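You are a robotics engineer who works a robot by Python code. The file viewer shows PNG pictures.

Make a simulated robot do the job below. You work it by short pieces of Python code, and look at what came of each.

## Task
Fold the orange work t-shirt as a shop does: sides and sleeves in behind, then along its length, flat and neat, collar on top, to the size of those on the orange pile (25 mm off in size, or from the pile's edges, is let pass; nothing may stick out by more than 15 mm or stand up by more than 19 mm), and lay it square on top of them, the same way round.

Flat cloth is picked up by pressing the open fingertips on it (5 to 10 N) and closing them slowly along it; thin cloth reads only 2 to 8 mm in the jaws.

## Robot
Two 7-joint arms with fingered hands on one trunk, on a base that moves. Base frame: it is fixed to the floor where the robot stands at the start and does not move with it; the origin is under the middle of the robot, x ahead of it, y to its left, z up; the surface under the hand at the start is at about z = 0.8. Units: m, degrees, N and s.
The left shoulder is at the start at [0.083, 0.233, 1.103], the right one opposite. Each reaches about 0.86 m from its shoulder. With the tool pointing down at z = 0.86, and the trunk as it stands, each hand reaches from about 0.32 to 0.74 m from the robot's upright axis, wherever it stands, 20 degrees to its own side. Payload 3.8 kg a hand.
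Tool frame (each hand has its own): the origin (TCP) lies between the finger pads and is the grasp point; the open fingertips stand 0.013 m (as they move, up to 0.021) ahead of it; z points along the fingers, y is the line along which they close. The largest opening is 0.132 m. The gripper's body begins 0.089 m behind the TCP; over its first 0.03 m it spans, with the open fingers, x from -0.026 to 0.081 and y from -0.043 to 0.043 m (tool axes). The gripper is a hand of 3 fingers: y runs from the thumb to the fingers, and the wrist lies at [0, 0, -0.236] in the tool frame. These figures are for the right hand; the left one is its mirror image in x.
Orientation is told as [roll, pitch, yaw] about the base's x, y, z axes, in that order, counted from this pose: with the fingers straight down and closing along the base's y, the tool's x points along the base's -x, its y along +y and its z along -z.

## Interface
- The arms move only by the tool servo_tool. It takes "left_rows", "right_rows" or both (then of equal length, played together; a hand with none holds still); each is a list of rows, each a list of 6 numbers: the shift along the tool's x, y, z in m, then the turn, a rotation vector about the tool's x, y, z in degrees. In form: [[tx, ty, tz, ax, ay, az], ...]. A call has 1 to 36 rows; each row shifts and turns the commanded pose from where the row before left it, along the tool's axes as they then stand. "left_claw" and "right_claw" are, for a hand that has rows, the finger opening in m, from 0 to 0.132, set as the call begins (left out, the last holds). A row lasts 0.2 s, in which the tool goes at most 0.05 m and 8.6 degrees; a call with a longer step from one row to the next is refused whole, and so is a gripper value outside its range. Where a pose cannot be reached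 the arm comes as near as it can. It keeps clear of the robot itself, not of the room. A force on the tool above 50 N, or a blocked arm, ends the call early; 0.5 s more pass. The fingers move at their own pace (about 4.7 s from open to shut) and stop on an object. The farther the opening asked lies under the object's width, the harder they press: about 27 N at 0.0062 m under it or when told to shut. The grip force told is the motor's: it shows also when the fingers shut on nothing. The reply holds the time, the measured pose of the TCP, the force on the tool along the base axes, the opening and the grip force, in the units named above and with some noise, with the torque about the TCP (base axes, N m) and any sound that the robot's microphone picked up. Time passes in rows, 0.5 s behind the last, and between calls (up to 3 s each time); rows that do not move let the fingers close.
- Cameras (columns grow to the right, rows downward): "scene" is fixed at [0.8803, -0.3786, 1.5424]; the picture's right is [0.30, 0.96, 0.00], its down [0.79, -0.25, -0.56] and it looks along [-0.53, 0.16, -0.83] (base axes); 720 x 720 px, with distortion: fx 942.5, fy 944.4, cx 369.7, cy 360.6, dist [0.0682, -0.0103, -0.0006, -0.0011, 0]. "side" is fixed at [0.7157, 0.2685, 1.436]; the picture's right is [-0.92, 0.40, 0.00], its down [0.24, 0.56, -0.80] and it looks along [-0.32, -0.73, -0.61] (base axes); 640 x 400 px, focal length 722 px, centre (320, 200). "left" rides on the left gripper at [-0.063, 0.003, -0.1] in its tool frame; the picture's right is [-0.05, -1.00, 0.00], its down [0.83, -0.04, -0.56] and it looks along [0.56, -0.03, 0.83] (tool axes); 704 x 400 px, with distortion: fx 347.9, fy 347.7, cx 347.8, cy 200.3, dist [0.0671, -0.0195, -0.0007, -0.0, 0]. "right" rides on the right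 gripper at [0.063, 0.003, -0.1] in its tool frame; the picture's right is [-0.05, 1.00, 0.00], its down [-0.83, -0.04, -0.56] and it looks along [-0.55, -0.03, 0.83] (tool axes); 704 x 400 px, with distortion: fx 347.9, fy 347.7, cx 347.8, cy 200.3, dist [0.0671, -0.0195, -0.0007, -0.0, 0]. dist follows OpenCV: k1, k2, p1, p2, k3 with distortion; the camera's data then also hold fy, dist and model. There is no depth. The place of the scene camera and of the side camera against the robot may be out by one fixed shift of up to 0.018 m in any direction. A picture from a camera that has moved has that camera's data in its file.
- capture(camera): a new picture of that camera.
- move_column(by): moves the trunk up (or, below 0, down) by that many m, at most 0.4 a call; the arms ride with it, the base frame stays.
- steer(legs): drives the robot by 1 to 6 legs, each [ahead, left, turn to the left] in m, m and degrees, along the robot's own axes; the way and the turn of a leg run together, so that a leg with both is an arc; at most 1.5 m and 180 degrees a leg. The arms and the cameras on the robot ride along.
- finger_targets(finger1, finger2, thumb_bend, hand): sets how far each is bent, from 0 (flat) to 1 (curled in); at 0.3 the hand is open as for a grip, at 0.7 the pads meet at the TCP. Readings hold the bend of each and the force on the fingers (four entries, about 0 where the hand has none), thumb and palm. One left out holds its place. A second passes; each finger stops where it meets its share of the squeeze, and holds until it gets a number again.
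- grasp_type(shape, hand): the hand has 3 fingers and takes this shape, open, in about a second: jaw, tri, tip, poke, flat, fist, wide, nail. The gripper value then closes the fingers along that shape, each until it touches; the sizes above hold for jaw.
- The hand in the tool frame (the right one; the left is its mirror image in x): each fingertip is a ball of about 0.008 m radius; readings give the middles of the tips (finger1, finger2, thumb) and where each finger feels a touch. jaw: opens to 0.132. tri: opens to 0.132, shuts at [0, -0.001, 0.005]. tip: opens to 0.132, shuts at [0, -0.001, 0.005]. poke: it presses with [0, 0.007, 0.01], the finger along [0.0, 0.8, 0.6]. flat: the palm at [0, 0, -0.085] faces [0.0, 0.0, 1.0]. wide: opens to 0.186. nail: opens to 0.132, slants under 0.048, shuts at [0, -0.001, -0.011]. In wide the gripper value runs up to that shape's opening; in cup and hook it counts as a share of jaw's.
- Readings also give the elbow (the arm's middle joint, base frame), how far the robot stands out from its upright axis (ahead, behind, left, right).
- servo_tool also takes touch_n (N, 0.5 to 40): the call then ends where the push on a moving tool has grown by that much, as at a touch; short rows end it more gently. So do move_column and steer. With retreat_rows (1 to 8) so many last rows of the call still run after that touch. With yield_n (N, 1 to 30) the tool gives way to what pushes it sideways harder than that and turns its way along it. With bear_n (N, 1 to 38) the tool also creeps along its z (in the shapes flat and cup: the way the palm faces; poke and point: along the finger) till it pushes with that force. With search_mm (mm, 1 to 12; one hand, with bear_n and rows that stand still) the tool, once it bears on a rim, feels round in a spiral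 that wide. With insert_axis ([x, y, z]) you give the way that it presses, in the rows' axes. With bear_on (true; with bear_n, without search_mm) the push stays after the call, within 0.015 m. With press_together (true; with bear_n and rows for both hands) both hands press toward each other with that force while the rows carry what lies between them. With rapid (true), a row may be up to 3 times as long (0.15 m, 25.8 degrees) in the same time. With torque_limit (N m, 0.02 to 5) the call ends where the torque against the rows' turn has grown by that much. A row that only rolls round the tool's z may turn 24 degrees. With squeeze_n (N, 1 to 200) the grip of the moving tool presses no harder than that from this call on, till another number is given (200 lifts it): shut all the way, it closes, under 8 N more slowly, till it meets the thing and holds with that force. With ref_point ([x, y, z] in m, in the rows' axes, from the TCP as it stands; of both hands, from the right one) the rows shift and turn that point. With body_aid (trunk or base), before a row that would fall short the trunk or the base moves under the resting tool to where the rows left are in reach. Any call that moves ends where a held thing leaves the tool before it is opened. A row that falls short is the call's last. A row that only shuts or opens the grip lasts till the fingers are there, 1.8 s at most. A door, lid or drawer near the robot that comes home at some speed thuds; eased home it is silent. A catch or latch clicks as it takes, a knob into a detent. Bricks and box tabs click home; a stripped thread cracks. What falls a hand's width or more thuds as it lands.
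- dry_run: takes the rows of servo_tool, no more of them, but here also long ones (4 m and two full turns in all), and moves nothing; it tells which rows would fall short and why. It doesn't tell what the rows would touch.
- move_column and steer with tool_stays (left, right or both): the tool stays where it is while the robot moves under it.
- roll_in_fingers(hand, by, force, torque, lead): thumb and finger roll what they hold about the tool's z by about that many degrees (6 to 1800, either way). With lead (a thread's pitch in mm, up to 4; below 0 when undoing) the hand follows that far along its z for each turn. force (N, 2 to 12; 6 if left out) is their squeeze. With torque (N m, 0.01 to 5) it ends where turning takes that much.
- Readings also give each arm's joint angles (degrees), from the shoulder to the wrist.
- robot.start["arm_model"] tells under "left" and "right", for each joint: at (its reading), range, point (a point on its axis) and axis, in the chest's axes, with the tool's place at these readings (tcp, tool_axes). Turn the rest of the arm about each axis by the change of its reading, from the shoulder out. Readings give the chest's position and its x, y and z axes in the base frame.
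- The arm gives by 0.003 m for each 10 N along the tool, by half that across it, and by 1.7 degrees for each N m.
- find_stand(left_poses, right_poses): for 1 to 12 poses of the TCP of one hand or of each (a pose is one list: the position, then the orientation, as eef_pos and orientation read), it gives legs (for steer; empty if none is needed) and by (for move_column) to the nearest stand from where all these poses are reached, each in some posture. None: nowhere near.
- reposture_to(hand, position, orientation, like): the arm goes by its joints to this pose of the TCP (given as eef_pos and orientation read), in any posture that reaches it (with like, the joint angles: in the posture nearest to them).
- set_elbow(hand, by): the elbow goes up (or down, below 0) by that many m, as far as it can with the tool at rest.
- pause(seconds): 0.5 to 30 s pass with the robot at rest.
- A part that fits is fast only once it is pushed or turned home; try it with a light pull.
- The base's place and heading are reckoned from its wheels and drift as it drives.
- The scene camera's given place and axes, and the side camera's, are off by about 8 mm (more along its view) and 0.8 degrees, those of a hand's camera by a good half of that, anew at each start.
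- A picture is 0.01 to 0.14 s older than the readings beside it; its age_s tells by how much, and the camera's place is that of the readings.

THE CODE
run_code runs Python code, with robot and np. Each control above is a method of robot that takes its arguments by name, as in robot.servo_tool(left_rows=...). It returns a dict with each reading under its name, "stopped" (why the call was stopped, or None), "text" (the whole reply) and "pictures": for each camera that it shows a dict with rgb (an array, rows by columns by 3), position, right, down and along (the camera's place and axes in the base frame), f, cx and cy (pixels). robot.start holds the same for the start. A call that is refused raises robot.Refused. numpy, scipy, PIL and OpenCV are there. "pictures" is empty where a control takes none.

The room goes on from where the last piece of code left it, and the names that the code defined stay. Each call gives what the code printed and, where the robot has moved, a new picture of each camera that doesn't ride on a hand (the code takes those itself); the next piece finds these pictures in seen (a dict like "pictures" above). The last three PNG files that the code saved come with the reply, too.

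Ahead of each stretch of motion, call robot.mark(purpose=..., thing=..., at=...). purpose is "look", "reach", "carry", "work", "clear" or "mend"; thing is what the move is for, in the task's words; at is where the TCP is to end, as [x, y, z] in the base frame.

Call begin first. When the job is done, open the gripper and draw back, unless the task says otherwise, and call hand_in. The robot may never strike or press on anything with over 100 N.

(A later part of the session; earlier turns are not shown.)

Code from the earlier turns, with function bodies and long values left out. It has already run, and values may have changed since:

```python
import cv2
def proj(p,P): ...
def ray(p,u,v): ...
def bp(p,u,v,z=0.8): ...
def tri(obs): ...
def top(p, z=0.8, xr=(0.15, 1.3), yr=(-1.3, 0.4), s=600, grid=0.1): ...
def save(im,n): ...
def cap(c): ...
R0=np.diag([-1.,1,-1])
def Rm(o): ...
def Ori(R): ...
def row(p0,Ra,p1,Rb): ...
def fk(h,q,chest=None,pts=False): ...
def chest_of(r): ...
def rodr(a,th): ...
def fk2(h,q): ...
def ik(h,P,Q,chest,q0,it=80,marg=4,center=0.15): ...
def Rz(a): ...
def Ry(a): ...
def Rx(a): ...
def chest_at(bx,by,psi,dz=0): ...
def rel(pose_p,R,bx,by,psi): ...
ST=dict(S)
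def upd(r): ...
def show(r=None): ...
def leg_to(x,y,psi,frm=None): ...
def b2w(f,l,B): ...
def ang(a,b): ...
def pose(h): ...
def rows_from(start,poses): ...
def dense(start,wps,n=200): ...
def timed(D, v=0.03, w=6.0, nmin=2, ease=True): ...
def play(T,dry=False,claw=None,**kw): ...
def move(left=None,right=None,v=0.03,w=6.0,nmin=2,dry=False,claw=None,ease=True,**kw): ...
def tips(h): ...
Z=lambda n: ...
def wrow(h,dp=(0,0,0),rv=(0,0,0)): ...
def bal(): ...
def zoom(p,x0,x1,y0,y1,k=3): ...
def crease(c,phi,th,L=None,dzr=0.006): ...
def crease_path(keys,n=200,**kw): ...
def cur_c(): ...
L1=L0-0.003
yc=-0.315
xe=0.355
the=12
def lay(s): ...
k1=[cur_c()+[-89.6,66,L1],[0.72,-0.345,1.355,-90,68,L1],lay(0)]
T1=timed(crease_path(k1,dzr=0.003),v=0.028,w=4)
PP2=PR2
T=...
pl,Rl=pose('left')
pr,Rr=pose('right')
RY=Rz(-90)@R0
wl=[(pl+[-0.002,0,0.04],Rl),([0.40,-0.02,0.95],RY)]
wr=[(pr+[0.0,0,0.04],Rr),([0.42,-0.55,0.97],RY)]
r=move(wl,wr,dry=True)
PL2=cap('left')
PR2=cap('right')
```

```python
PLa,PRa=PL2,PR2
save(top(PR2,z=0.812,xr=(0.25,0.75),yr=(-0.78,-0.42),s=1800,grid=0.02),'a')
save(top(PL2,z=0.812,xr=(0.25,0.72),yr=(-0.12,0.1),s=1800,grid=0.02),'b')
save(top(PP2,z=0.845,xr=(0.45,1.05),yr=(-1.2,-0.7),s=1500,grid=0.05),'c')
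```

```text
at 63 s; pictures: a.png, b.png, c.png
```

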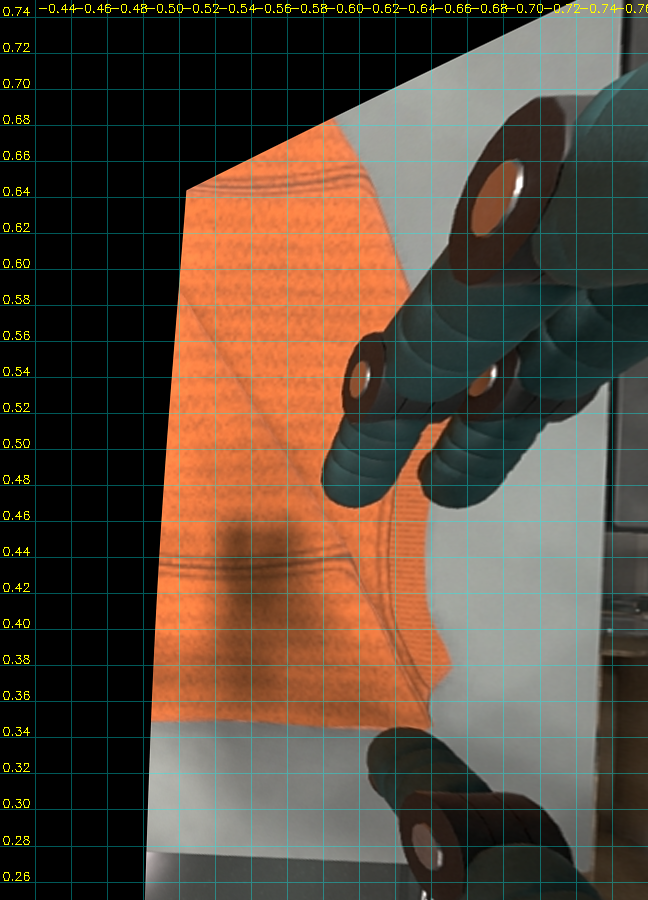

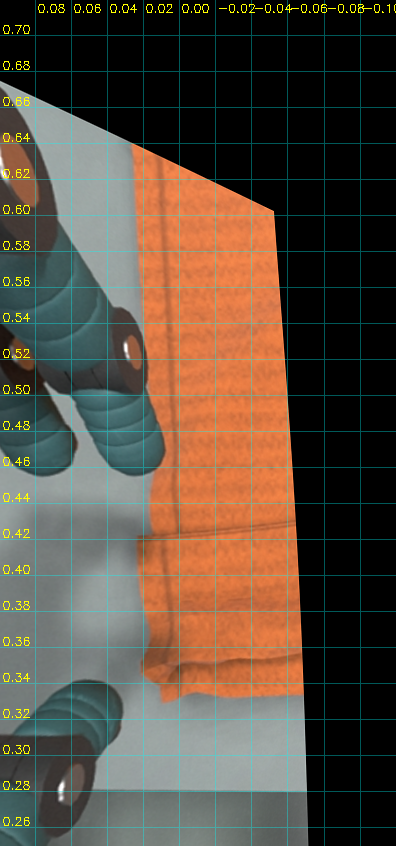

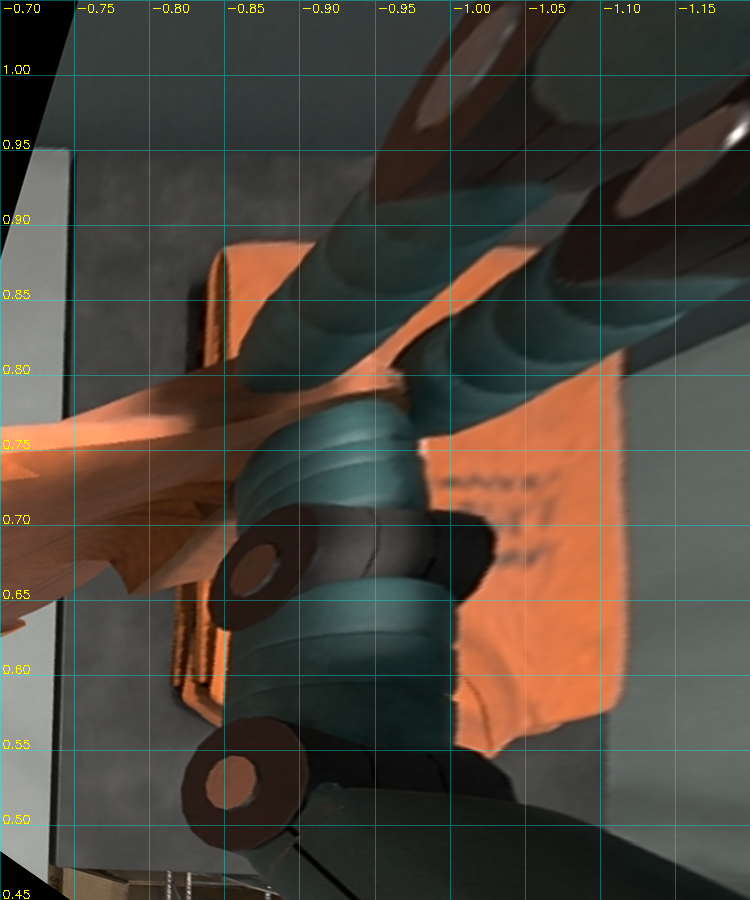

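```python
robot.mark(purpose='mend',thing='orange work t-shirt, roll the first side fold outward',at=[0.44,-0.595,0.825])
RLs=Ry(1.2)@RY;RRs=Ry(2.5)@RY
wl=[([0.425,-0.18,0.92],RLs),([0.443,-0.285,0.865],RLs),([0.443,-0.285,0.836],RLs)]
wr=[([0.432,-0.58,0.92],RRs),([0.44,-0.595,0.865],RRs),([0.44,-0.595,0.836],RRs)]
r=move(wl,wr,dry=True)
if 'every row' in r['text']:
    move(wl,wr,claw={'left':0.082,'right':0.069})
    r=upd(robot.servo_tool(left_rows=Z(9),right_rows=Z(9),bear_n=4));show(r);bal()
def both(n='a'):
    global PL2,PR2
    PL2=cap('left');PR2=cap('right');save(np.vstack([PL2['rgb'],PR2['rgb']]),n)
def sctop(n='c',z=0.81): save(top(cap('scene'),z=z,xr=(0.2,0.85),yr=(-0.7,0.2),s=1100,grid=0.05),n)
both()
```

```text
13 rows: every row is in reach []
t 65.8 stopped None base [0.0419, -0.3193, 0.6] chest [0.0262, -0.318, 1.1819] 7.6
  left [0.4417, -0.2853, 0.834] [-1.4, 0.3, -90.1] F [0.3, 0.1, 0.6] w 0.0809 g 0.0 q [  69.   30.  -66.   98. -111.   93. -103.]
  right [0.44, -0.5952, 0.836] [-2.6, 0.0, -89.5] F [0.1, -0.3, 0.2] w 0.0683 g 0.0 q [ 51.  66. -52. 110.  76. -88.  52.]
t 67.9 stopped None base [0.0419, -0.3193, 0.6] chest [0.0264, -0.3179, 1.1819] 7.6
  left [0.4419, -0.2848, 0.8243] [-1.3, 0.2, -90.1] F [0.2, -0.2, 0.9] w 0.0809 g 0.1 q [  69.   30.  -66.   97. -112.   92. -103.]
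  right [0.4396, -0.5953, 0.8219] [-2.6, 0.0, -90.0] F [-0.2, -0.3, 0.3] w 0.0683 g 0.1 q [ 50.  65. -52. 109.  74. -86.  52.]
left F [ 0.2 -0.2  0.9] T [0.03 0.03 0.  ] cop [-0.033  0.033] ff [0.1, 0.1, 0.1, 0.0, 0.0, 0.0]
right F [-0.2 -0.3  0.3] T [ 0.04 -0.02  0.  ] cop [0.04 0.08] ff [0.0, 0.0, 0.0, 0.0, 0.0, 0.1]
at 68 s; pictures: scene, side, a.png
```

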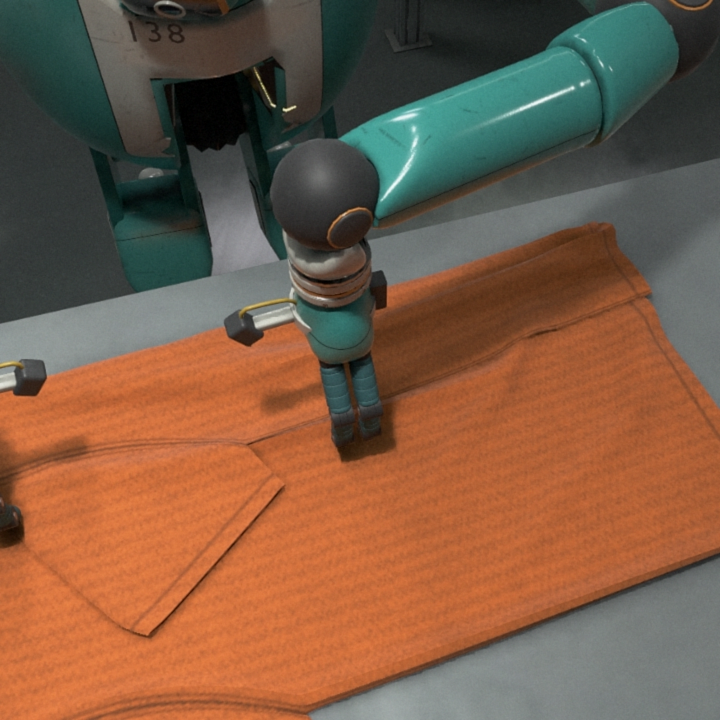

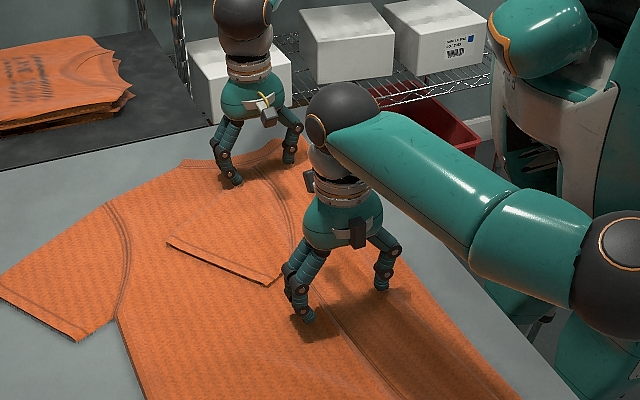

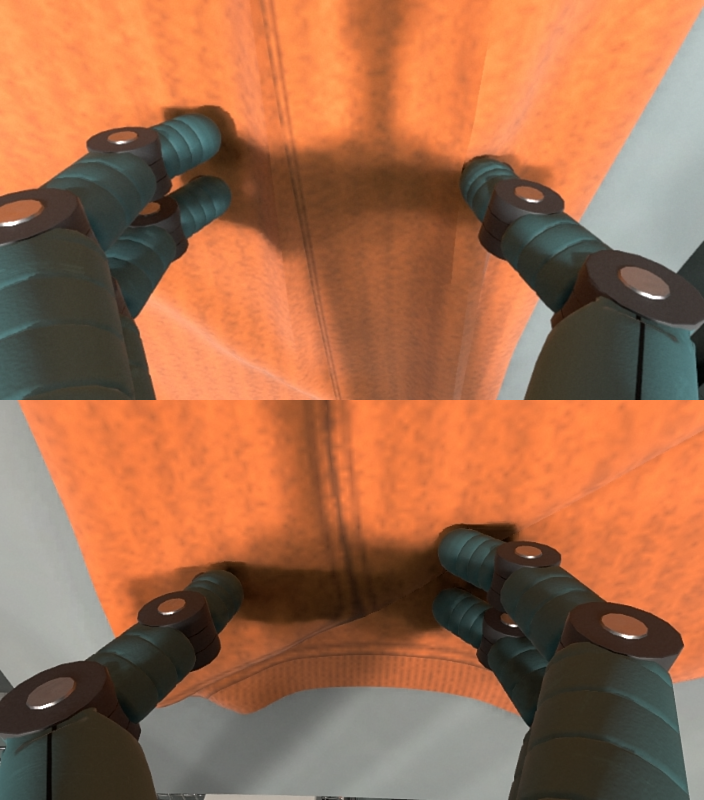

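```python
r=upd(robot.servo_tool(left_rows=Z(12),right_rows=[wrow('right',(0.006,-0.005,0.001))]+Z(11),bear_n=5));show(r);bal();both()
```

```text
t 70.9 stopped None base [0.042, -0.3193, 0.6] chest [0.0259, -0.3177, 1.1819] 7.6
  left [0.4413, -0.2848, 0.8143] [-1.0, 0.2, -90.1] F [0.6, -0.2, 5.1] w 0.0819 g 0.0 q [  68.   30.  -67.   97. -113.   91. -104.]
  right [0.445, -0.5994, 0.8193] [-2.3, 0.3, -89.9] F [-1.3, -0.5, 4.4] w 0.0687 g 0.0 q [ 49.  65. -52. 108.  74. -86.  50.]
left F [ 0.6 -0.2  5.1] T [ 0.09 -0.1   0.02] cop [0.02  0.018] ff [0.1, 0.0, 0.0, 0.0, 0.1, 0.0]
right F [-1.3 -0.5  4.4] T [ 0.08 -0.21  0.  ] cop [0.048 0.018] ff [0.0, 0.0, 0.0, 0.1, 0.0, 0.0]
at 71 s; pictures: scene, side, a.png
```

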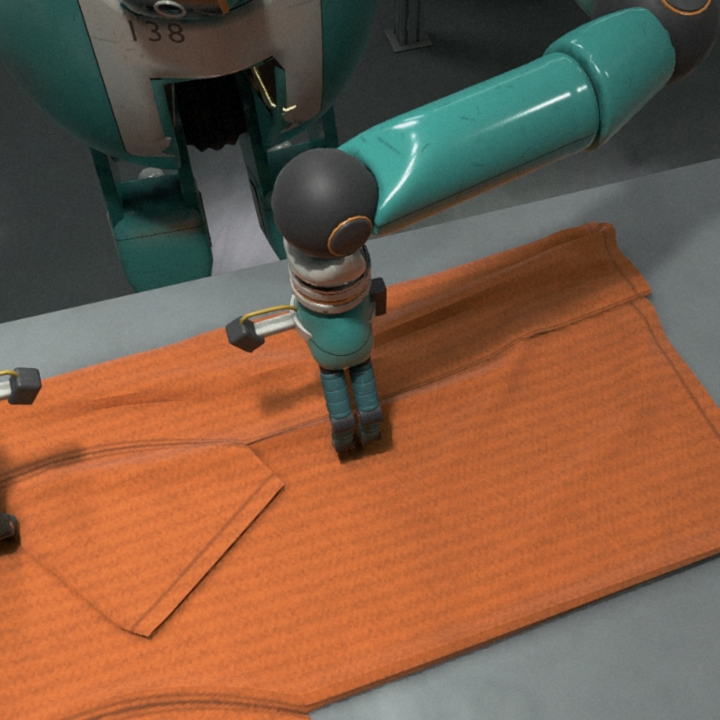

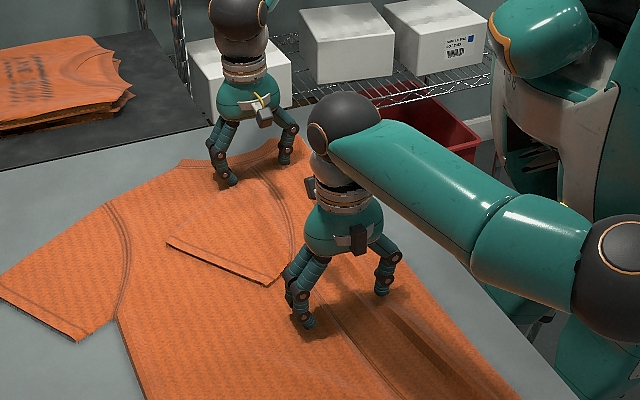

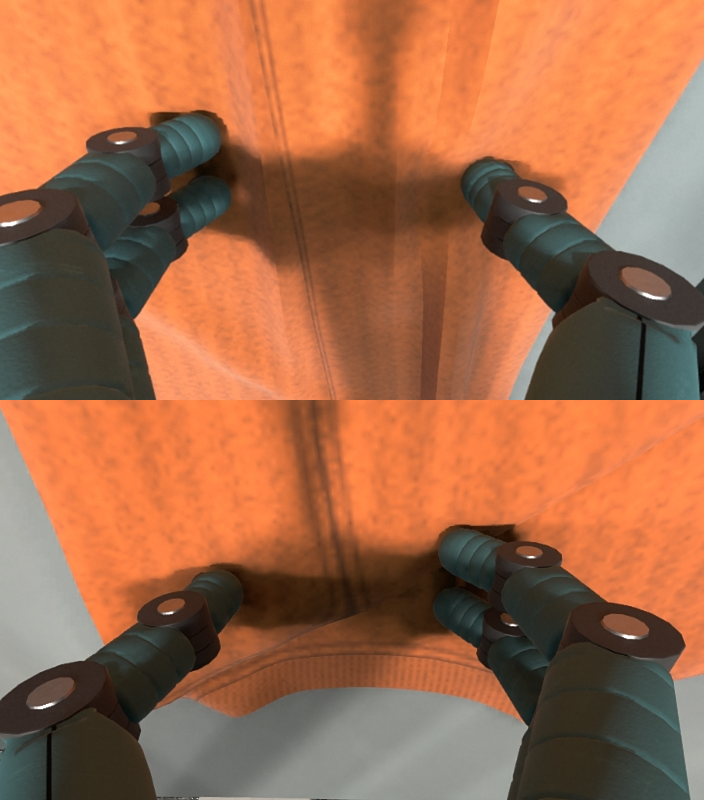

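```python
def topm(p,h=None,n='a',z=0.81,xr=(0.3,0.56),yr=(-0.68,-0.52),s=4000,grid=0.02,pts=()):
    im=top(p,z=z,xr=xr,yr=yr,s=s,grid=grid)
    for t in (list(tips(h)) if h else [])+list(pts):
        cv2.circle(im,(int((yr[1]-t[1])*s),int((xr[1]-t[0])*s)),max(3,int(0.004*s)),(255,255,255),2)
    save(im,n);return im
topm(PR2,'right','a',z=0.808);print(tips('right'))
```

```text
[[ 0.488 -0.587  0.812]
 [ 0.488 -0.611  0.813]
 [ 0.402 -0.6    0.817]]
at 71 s; pictures: a.png
```

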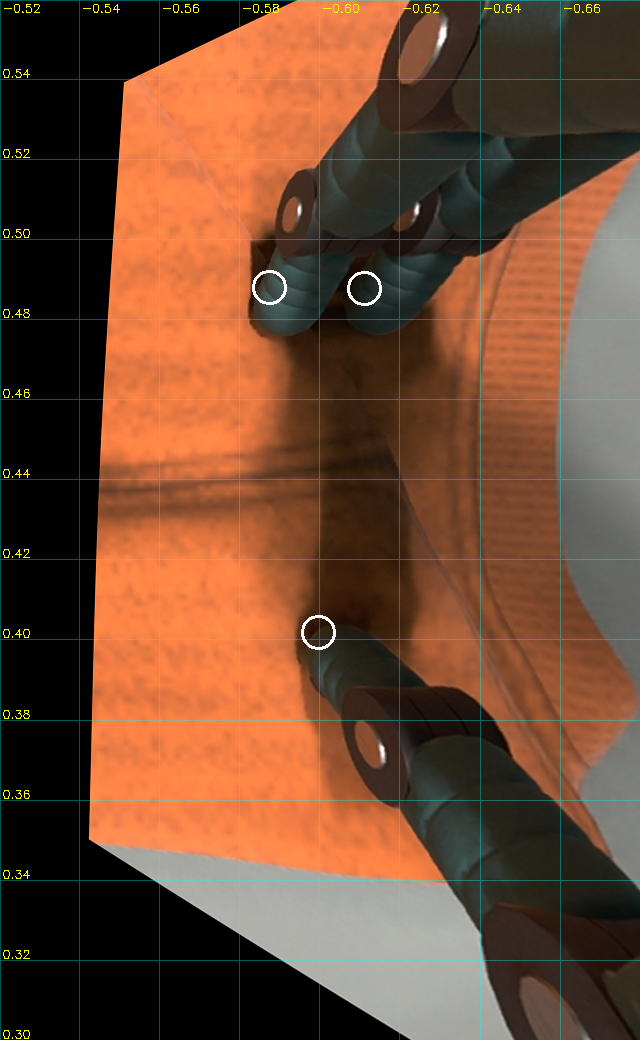

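```python
pr,Rr=pose('right');RRs=Ry(0.6)@RY
T={'right':[(pr+[0,0,0.008],Rr),(pr+[0,-0.004,0.014],Rr),(pr+[0,-0.015,0.014],RRs),(pr+[0,-0.018,0.008],RRs),(pr+[0,-0.018,0.003],RRs)]}
play(T)
r=upd(robot.servo_tool(left_rows=[wrow('left',rv=(0,-0.4,0))]+Z(8),right_rows=Z(9),bear_n=5));show(r);bal();both();topm(PR2,'right','b',z=0.808,yr=(-0.70,-0.54))
```

```text
t 72.2 stopped None base [0.042, -0.3193, 0.6] chest [0.0263, -0.3178, 1.1819] 7.6
  left [0.4415, -0.2848, 0.8143] [-1.1, 0.2, -90.1] F [0.1, -0.3, 4.7] w 0.0819 g 0.1 q [  68.   30.  -67.   97. -113.   91. -104.]
  right [0.4452, -0.6174, 0.8217] [-0.9, -0.3, -89.9] F [-0.1, -0.4, 0.3] w 0.069 g 0.0 q [ 48.  68. -51. 109.  73. -84.  49.]
t 74.5 stopped None base [0.0419, -0.3193, 0.6] chest [0.0259, -0.3177, 1.1819] 7.6
  left [0.4412, -0.2849, 0.8141] [-0.9, 0.2, -90.1] F [-0.1, 0.4, 5.0] w 0.0819 g 0.0 q [  68.   30.  -67.   97. -113.   91. -103.]
  right [0.4454, -0.6173, 0.8177] [-0.9, -0.3, -89.8] F [-0.3, -0.9, 4.7] w 0.0694 g 0.1 q [ 48.  67. -52. 108.  73. -84.  49.]
left F [-0.1  0.4  5. ] T [ 0.03 -0.09  0.02] cop [0.018 0.006] ff [0.0, 0.1, 0.0, 0.0, 0.0, 0.1]
right F [-0.3 -0.9  4.7] T [ 0.05 -0.03  0.01] cop [0.006 0.011] ff [0.0, 0.0, 0.0, 0.1, 0.1, 0.1]
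at 75 s; pictures: scene, side, a.png, b.png
```

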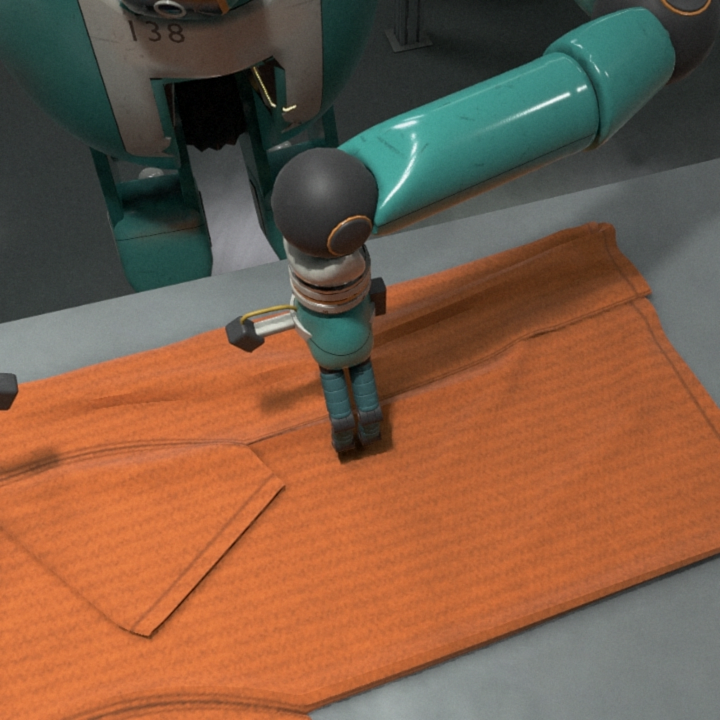

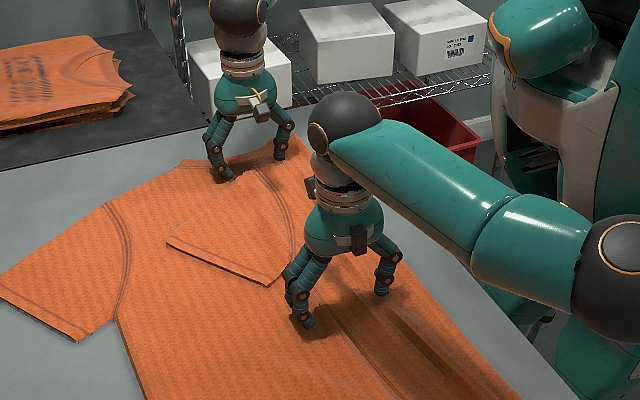

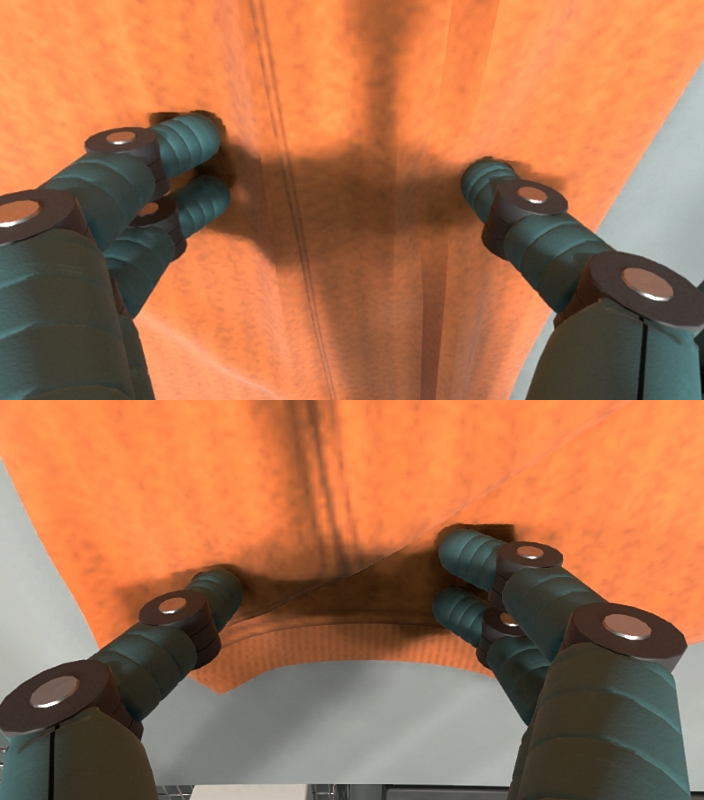

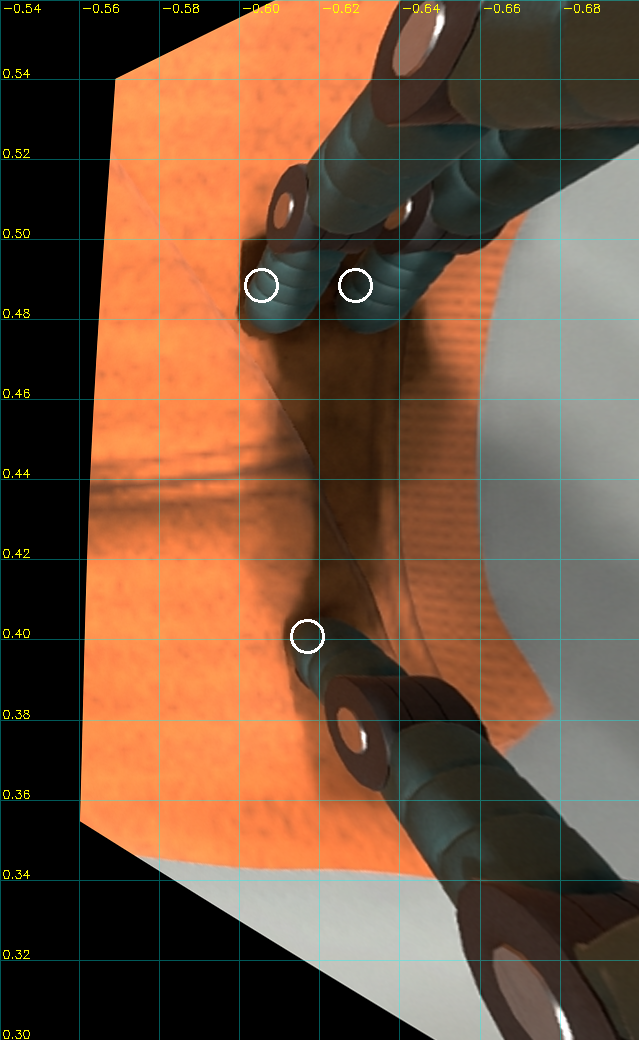

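```python
robot.mark(purpose='mend',thing='orange work t-shirt, roll the first side fold outward',at=[0.415,-0.617,0.818])
r=upd(robot.servo_tool(left_rows=[wrow('left',(-0.0115/4,0,0))]*4+Z(2),right_rows=[wrow('right',(-0.015/5,0,0))]*5+Z(1),left_claw=0.105,right_claw=0.099,bear_n=4));show(r);bal();both();topm(PR2,'right','b',z=0.808,xr=(0.28,0.56),yr=(-0.70,-0.54),s=3500);sctop()
```

```text
t 76.2 stopped None base [0.042, -0.3193, 0.6] chest [0.026, -0.3177, 1.182] 7.5
  left [0.4312, -0.2851, 0.8148] [-0.3, 0.1, -90.1] F [1.7, -0.2, 6.7] w 0.0598 g 5.6 q [  68.   30.  -68.  100. -114.   91. -101.]
  right [0.4306, -0.6168, 0.8172] [-0.5, -0.2, -89.9] F [1.6, 0.3, 6.3] w 0.0547 g 6.1 q [ 46.  69. -51. 112.  72. -83.  51.]
left F [ 1.7 -0.2  6.7] T [-0.03 -0.17 -0.02] cop [ 0.025 -0.004] ff [0.0, 0.0, 0.0, 0.0, 0.1, 0.1]
right F [1.6 0.3 6.3] T [ 0.06 -0.07  0.01] cop [0.011 0.01 ] ff [0.1, 0.0, 0.0, 0.0, 0.1, 0.0]
at 77 s; pictures: scene, side, a.png, b.png, c.png
```

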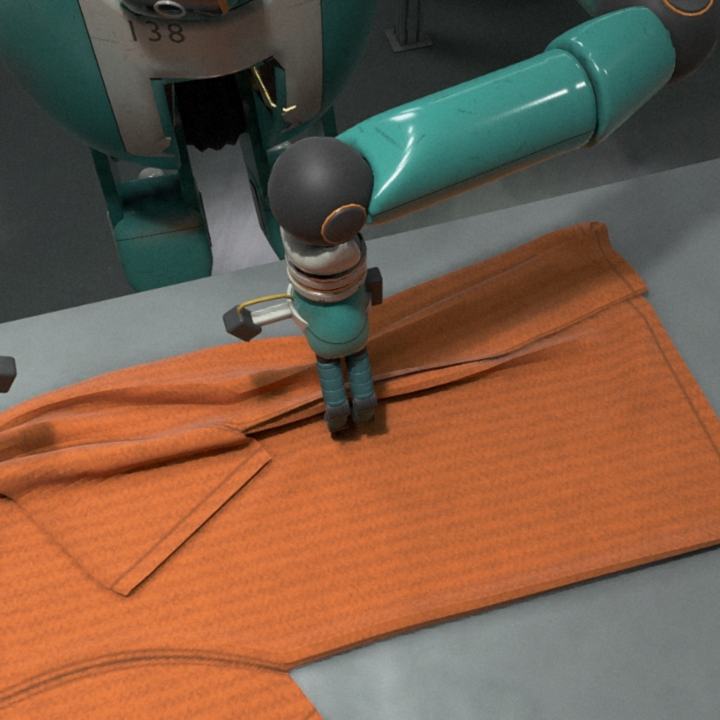

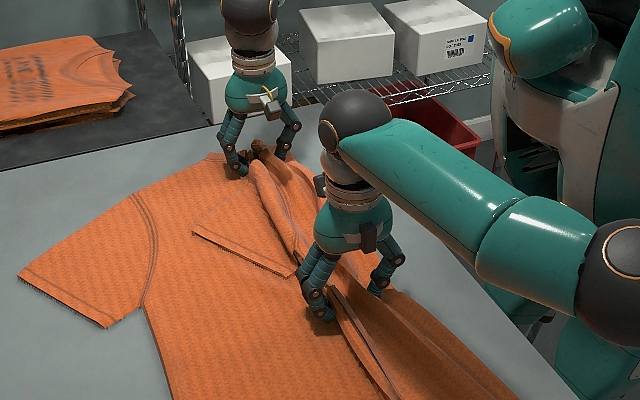

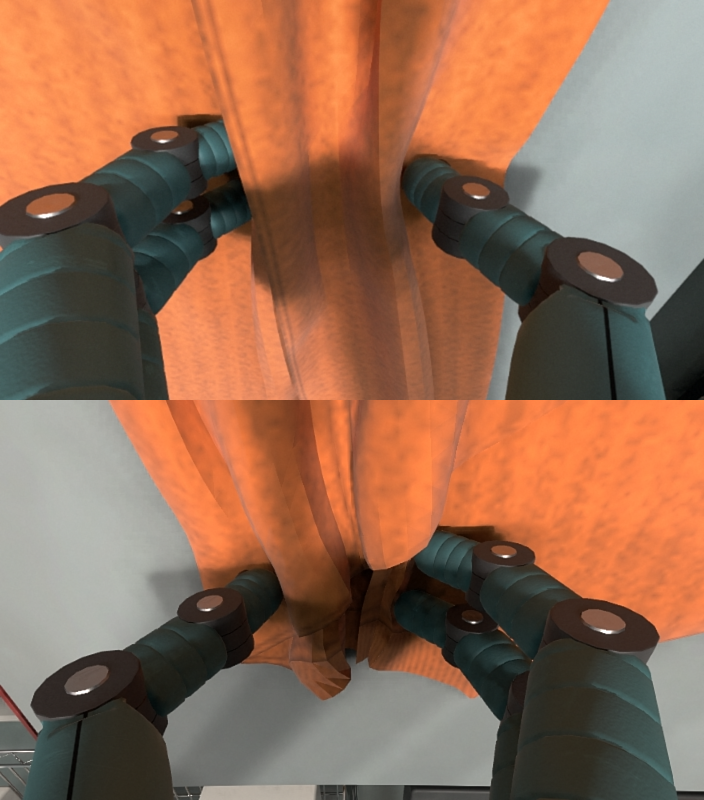

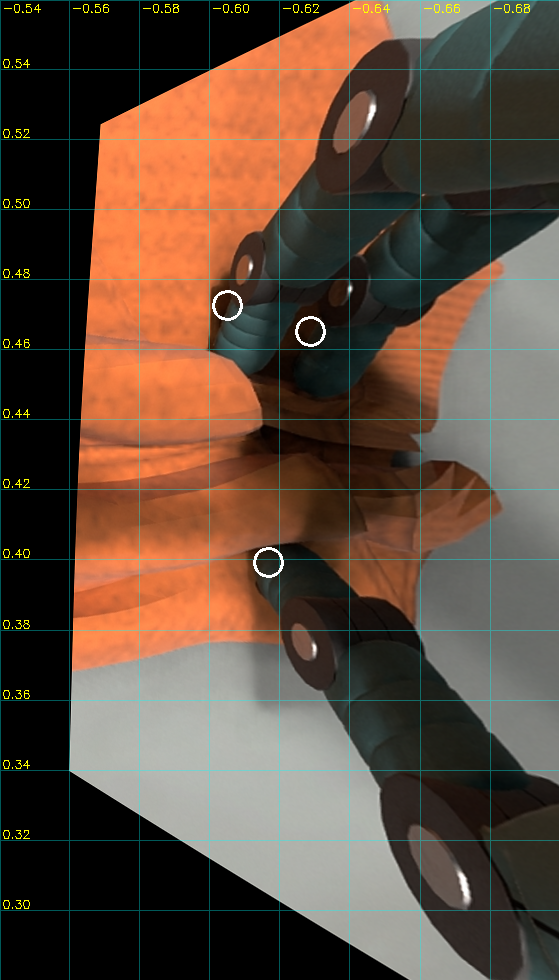

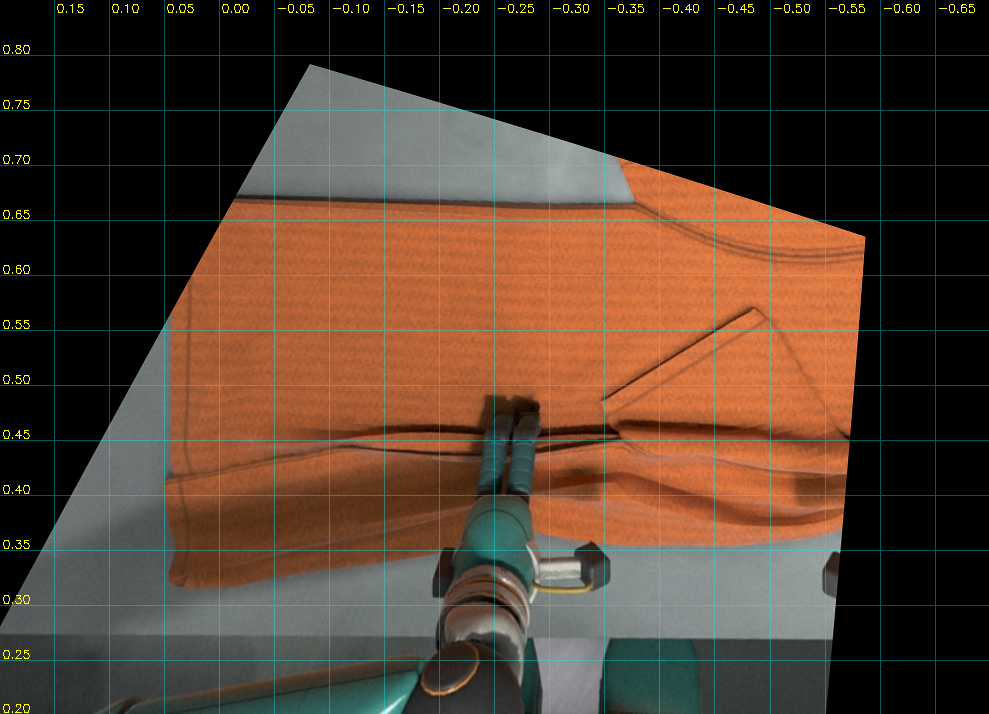

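```python
print(r['text'])
save(zoom(seen['side'],180,440,100,360,4),'a')
```

```text
time: 76.2
left_eef_pos: [0.4312, -0.2851, 0.8148]
left_orientation: [-0.3, 0.1, -90.1]
left_contact_force: [1.7, -0.2, 6.7]
left_ft_torque: [-0.03, -0.17, -0.02]
left_width: 0.0598
left_gripper_force: 5.6
left_shape: jaw
left_bend: [0.49, 0.49, 0.55]
left_finger forces: [0.0, 0.0, 0.0, 0.0, 0.1, 0.1]
left_fingertips: [[-0.0128, 0.0418, 0.0061], [0.0117, 0.0433, 0.006], [-0.0001, -0.0327, 0.0038]]
left_joint angles: [67.5, 30.2, -67.5, 99.8, -113.8, 91.4, -101.3]
left_elbow: [0.3489, 0.0009, 1.0559]
right_eef_pos: [0.4306, -0.6168, 0.8172]
right_orientation: [-0.5, -0.2, -89.9]
right_contact_force: [1.6, 0.3, 6.3]
right_ft_torque: [0.06, -0.07, 0.01]
right_width: 0.0547
right_gripper_force: 6.1
right_shape: jaw
right_bend: [0.5, 0.54, 0.55]
right_finger forces: [0.1, 0.0, 0.0, 0.0, 0.1, 0.0]
right_fingertips: [[0.0118, 0.0423, 0.0059], [-0.0119, 0.0348, 0.0046], [0.0002, -0.0313, 0.0031]]
right_joint angles: [45.9, 69.0, -51.2, 112.1, 72.3, -83.2, 50.7]
right_elbow: [0.226, -0.8261, 1.0998]
left joints allow a turn about the tool's z of: [70.0, -290.0]
right joints allow a turn about the tool's z of: [140.0, -220.0]
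trunk travel left (down, up): [-0.479, 0.002]
robot x, y, heading: [0.042, -0.3193, 0.6]
stands out: [0.46, 0.28, 0.37, 0.58]
chest position: [0.026, -0.3177, 1.182]
chest axes: [[0.9913, 0.009, -0.1312], [-0.0091, 1.0, -0.0002], [0.1312, 0.0014, 0.9914]]
at 77 s; pictures: a.png
```

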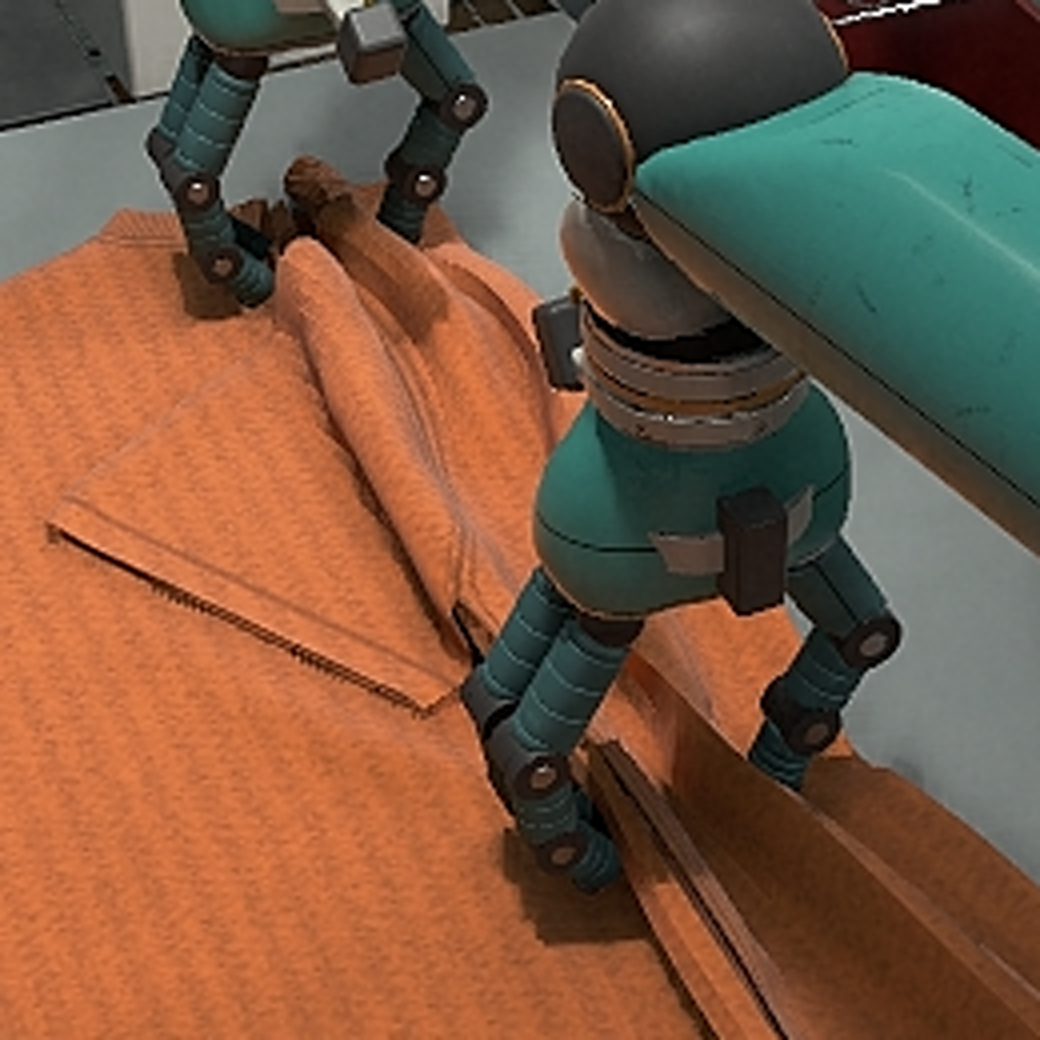

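```python
r=upd(robot.pause(seconds=0.5));show(r);bal();print(ST['left_fingertips'],ST['right_fingertips'],ST['left_bend'],ST['right_bend']);both();sctop()
```

```text
t 77.6 stopped None base [0.0419, -0.3193, 0.6] chest [0.026, -0.3177, 1.1819] 7.5
  left [0.4309, -0.2848, 0.814] [-0.8, 0.1, -90.1] F [1.1, -0.3, 5.6] w 0.0466 g 0.3 q [  68.   30.  -67.  100. -113.   92. -102.]
  right [0.43, -0.6171, 0.8175] [-0.9, -0.3, -89.9] F [0.1, 0.3, 6.4] w 0.0442 g 0.8 q [ 46.  69. -51. 112.  73. -84.  51.]
left F [ 1.1 -0.3  5.6] T [-0.03 -0.08  0.  ] cop [ 0.014 -0.005] ff [0.0, 0.0, 0.0, 0.0, 0.0, 0.0]
right F [0.1 0.3 6.4] T [0.01 0.01 0.01] cop [-0.002  0.002] ff [0.0, 0.1, 0.0, 0.0, 0.1, 0.0]
[[-0.0119, 0.034, 0.0051], [0.0124, 0.035, 0.0052], [-0.0004, -0.0294, 0.0046]] [[0.0122, 0.0341, 0.0046], [-0.0118, 0.0284, 0.0049], [0.0002, -0.0291, 0.0039]] [0.54, 0.54, 0.58] [0.54, 0.58, 0.57]
at 78 s; pictures: scene, side, a.png, c.png
```

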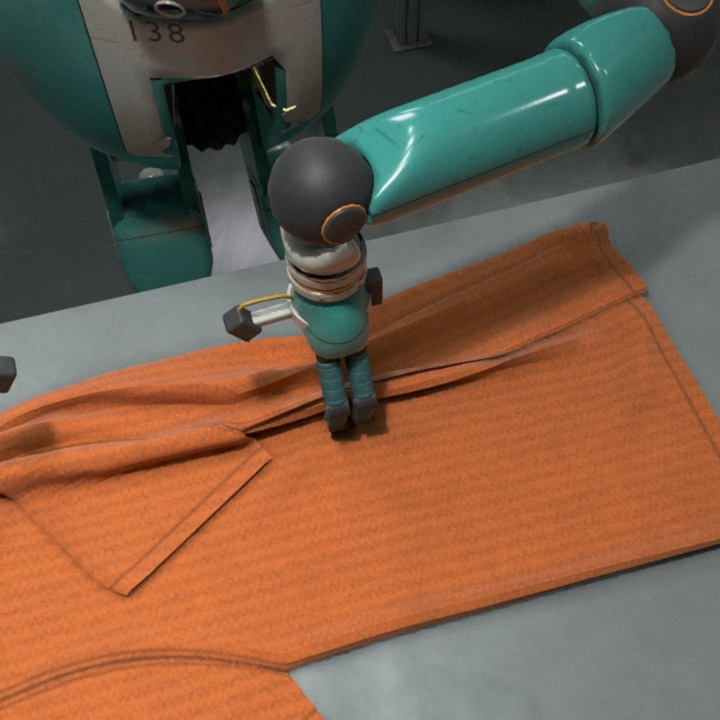

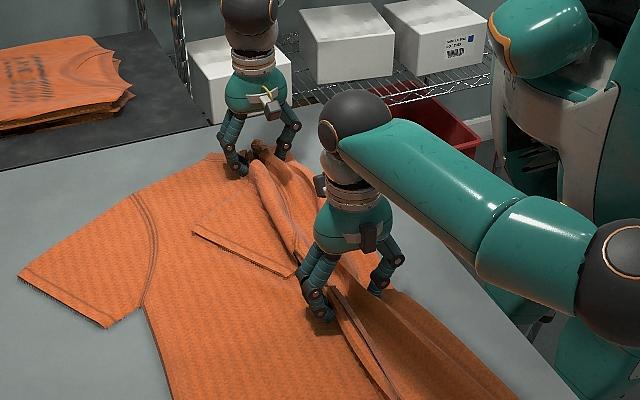

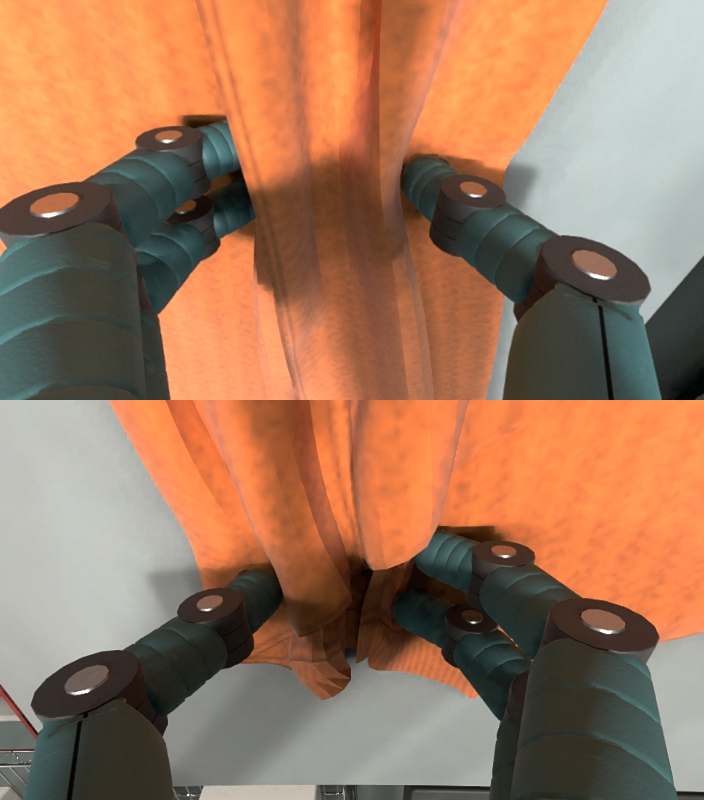

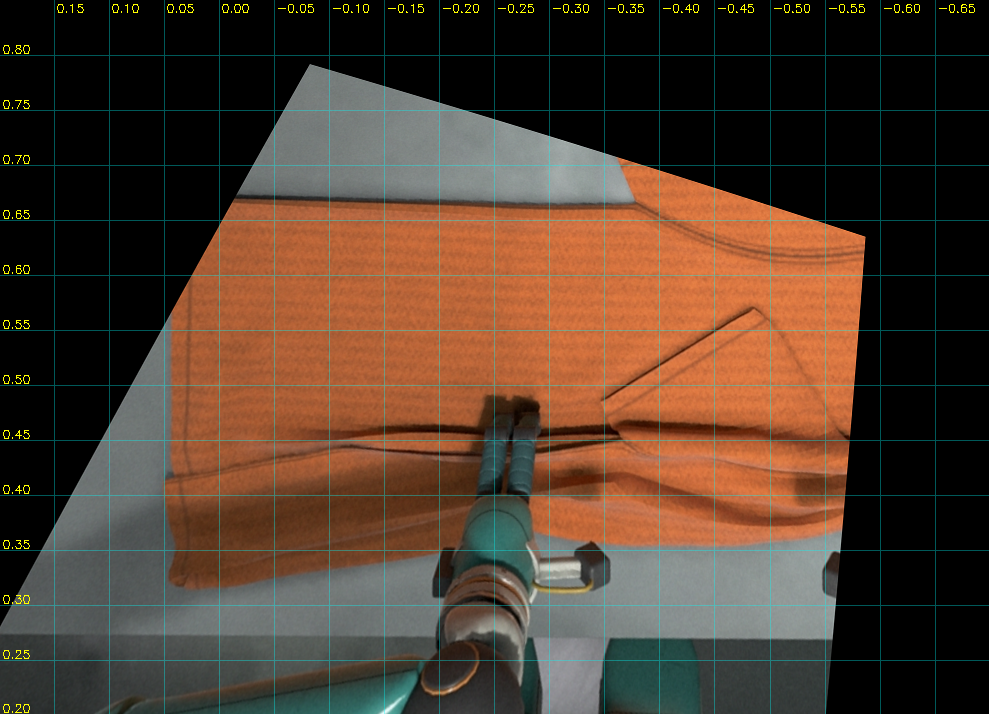

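```python
robot.mark(purpose='mend',thing='orange work t-shirt, draw the bunched cloth apart',at=[0.42,-0.617,0.82])
r=upd(robot.servo_tool(left_rows=[wrow('left',(0,0,0.0018))]+Z(1),right_rows=[wrow('right',(0,0,0.002))]+Z(1)));show(r);bal()
r=upd(robot.servo_tool(right_rows=[wrow('right',(-0.0025,0,0))]*3+Z(1),right_claw=0.06));show(r);bal();print(ST['right_fingertips'])
both();sctop()
```

```text
t 78.1 stopped None base [0.0419, -0.3193, 0.6] chest [0.0265, -0.3177, 1.1818] 7.6
  left [0.4304, -0.2846, 0.8146] [-1.0, 0.2, -90.1] F [0.5, -0.8, 1.2] w 0.0462 g 0.6 q [  68.   30.  -67.  100. -113.   92. -101.]
  right [0.4297, -0.6174, 0.8179] [-0.9, -0.2, -89.9] F [0.1, 0.8, 3.3] w 0.0435 g 0.0 q [ 46.  69. -51. 112.  73. -84.  51.]
left F [ 0.5 -0.8  1.2] T [ 0.06  0.02 -0.01] cop [-0.017  0.05 ] ff [0.1, 0.0, 0.0, 0.1, 0.0, 0.1]
right F [0.1 0.8 3.3] T [ 0.04  0.   -0.01] cop [-0.     0.012] ff [0.1, 0.0, 0.0, 0.1, 0.0, 0.1]
t 79.3 stopped None base [0.0419, -0.3193, 0.6] chest [0.0264, -0.3178, 1.1819] 7.6
  left [0.4306, -0.2846, 0.8148] [-1.0, 0.2, -90.1] F [0.4, -0.6, 0.8] w 0.0456 g 0.4 q [  68.   30.  -67.  100. -113.   92. -102.]
  right [0.4222, -0.6174, 0.8179] [-0.9, -0.3, -89.9] F [0.3, 0.3, 1.9] w 0.0626 g 8.8 q [ 45.  70. -51. 114.  72. -83.  52.]
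left F [ 0.4 -0.6  0.8] T [ 0.07 -0.02 -0.01] cop [0.025 0.088] ff [0.0, 0.1, 0.0, 0.1, 0.1, 0.0]
right F [0.3 0.3 1.9] T [0.02 0.04 0.  ] cop [-0.021  0.011] ff [0.0, 0.1, 0.0, 0.0, 0.0, 0.0]
[[0.0119, 0.0391, 0.0055], [-0.0113, 0.0381, 0.0052], [0.0005, -0.0413, 0.0045]]
at 80 s; pictures: scene, side, a.png, c.png
```

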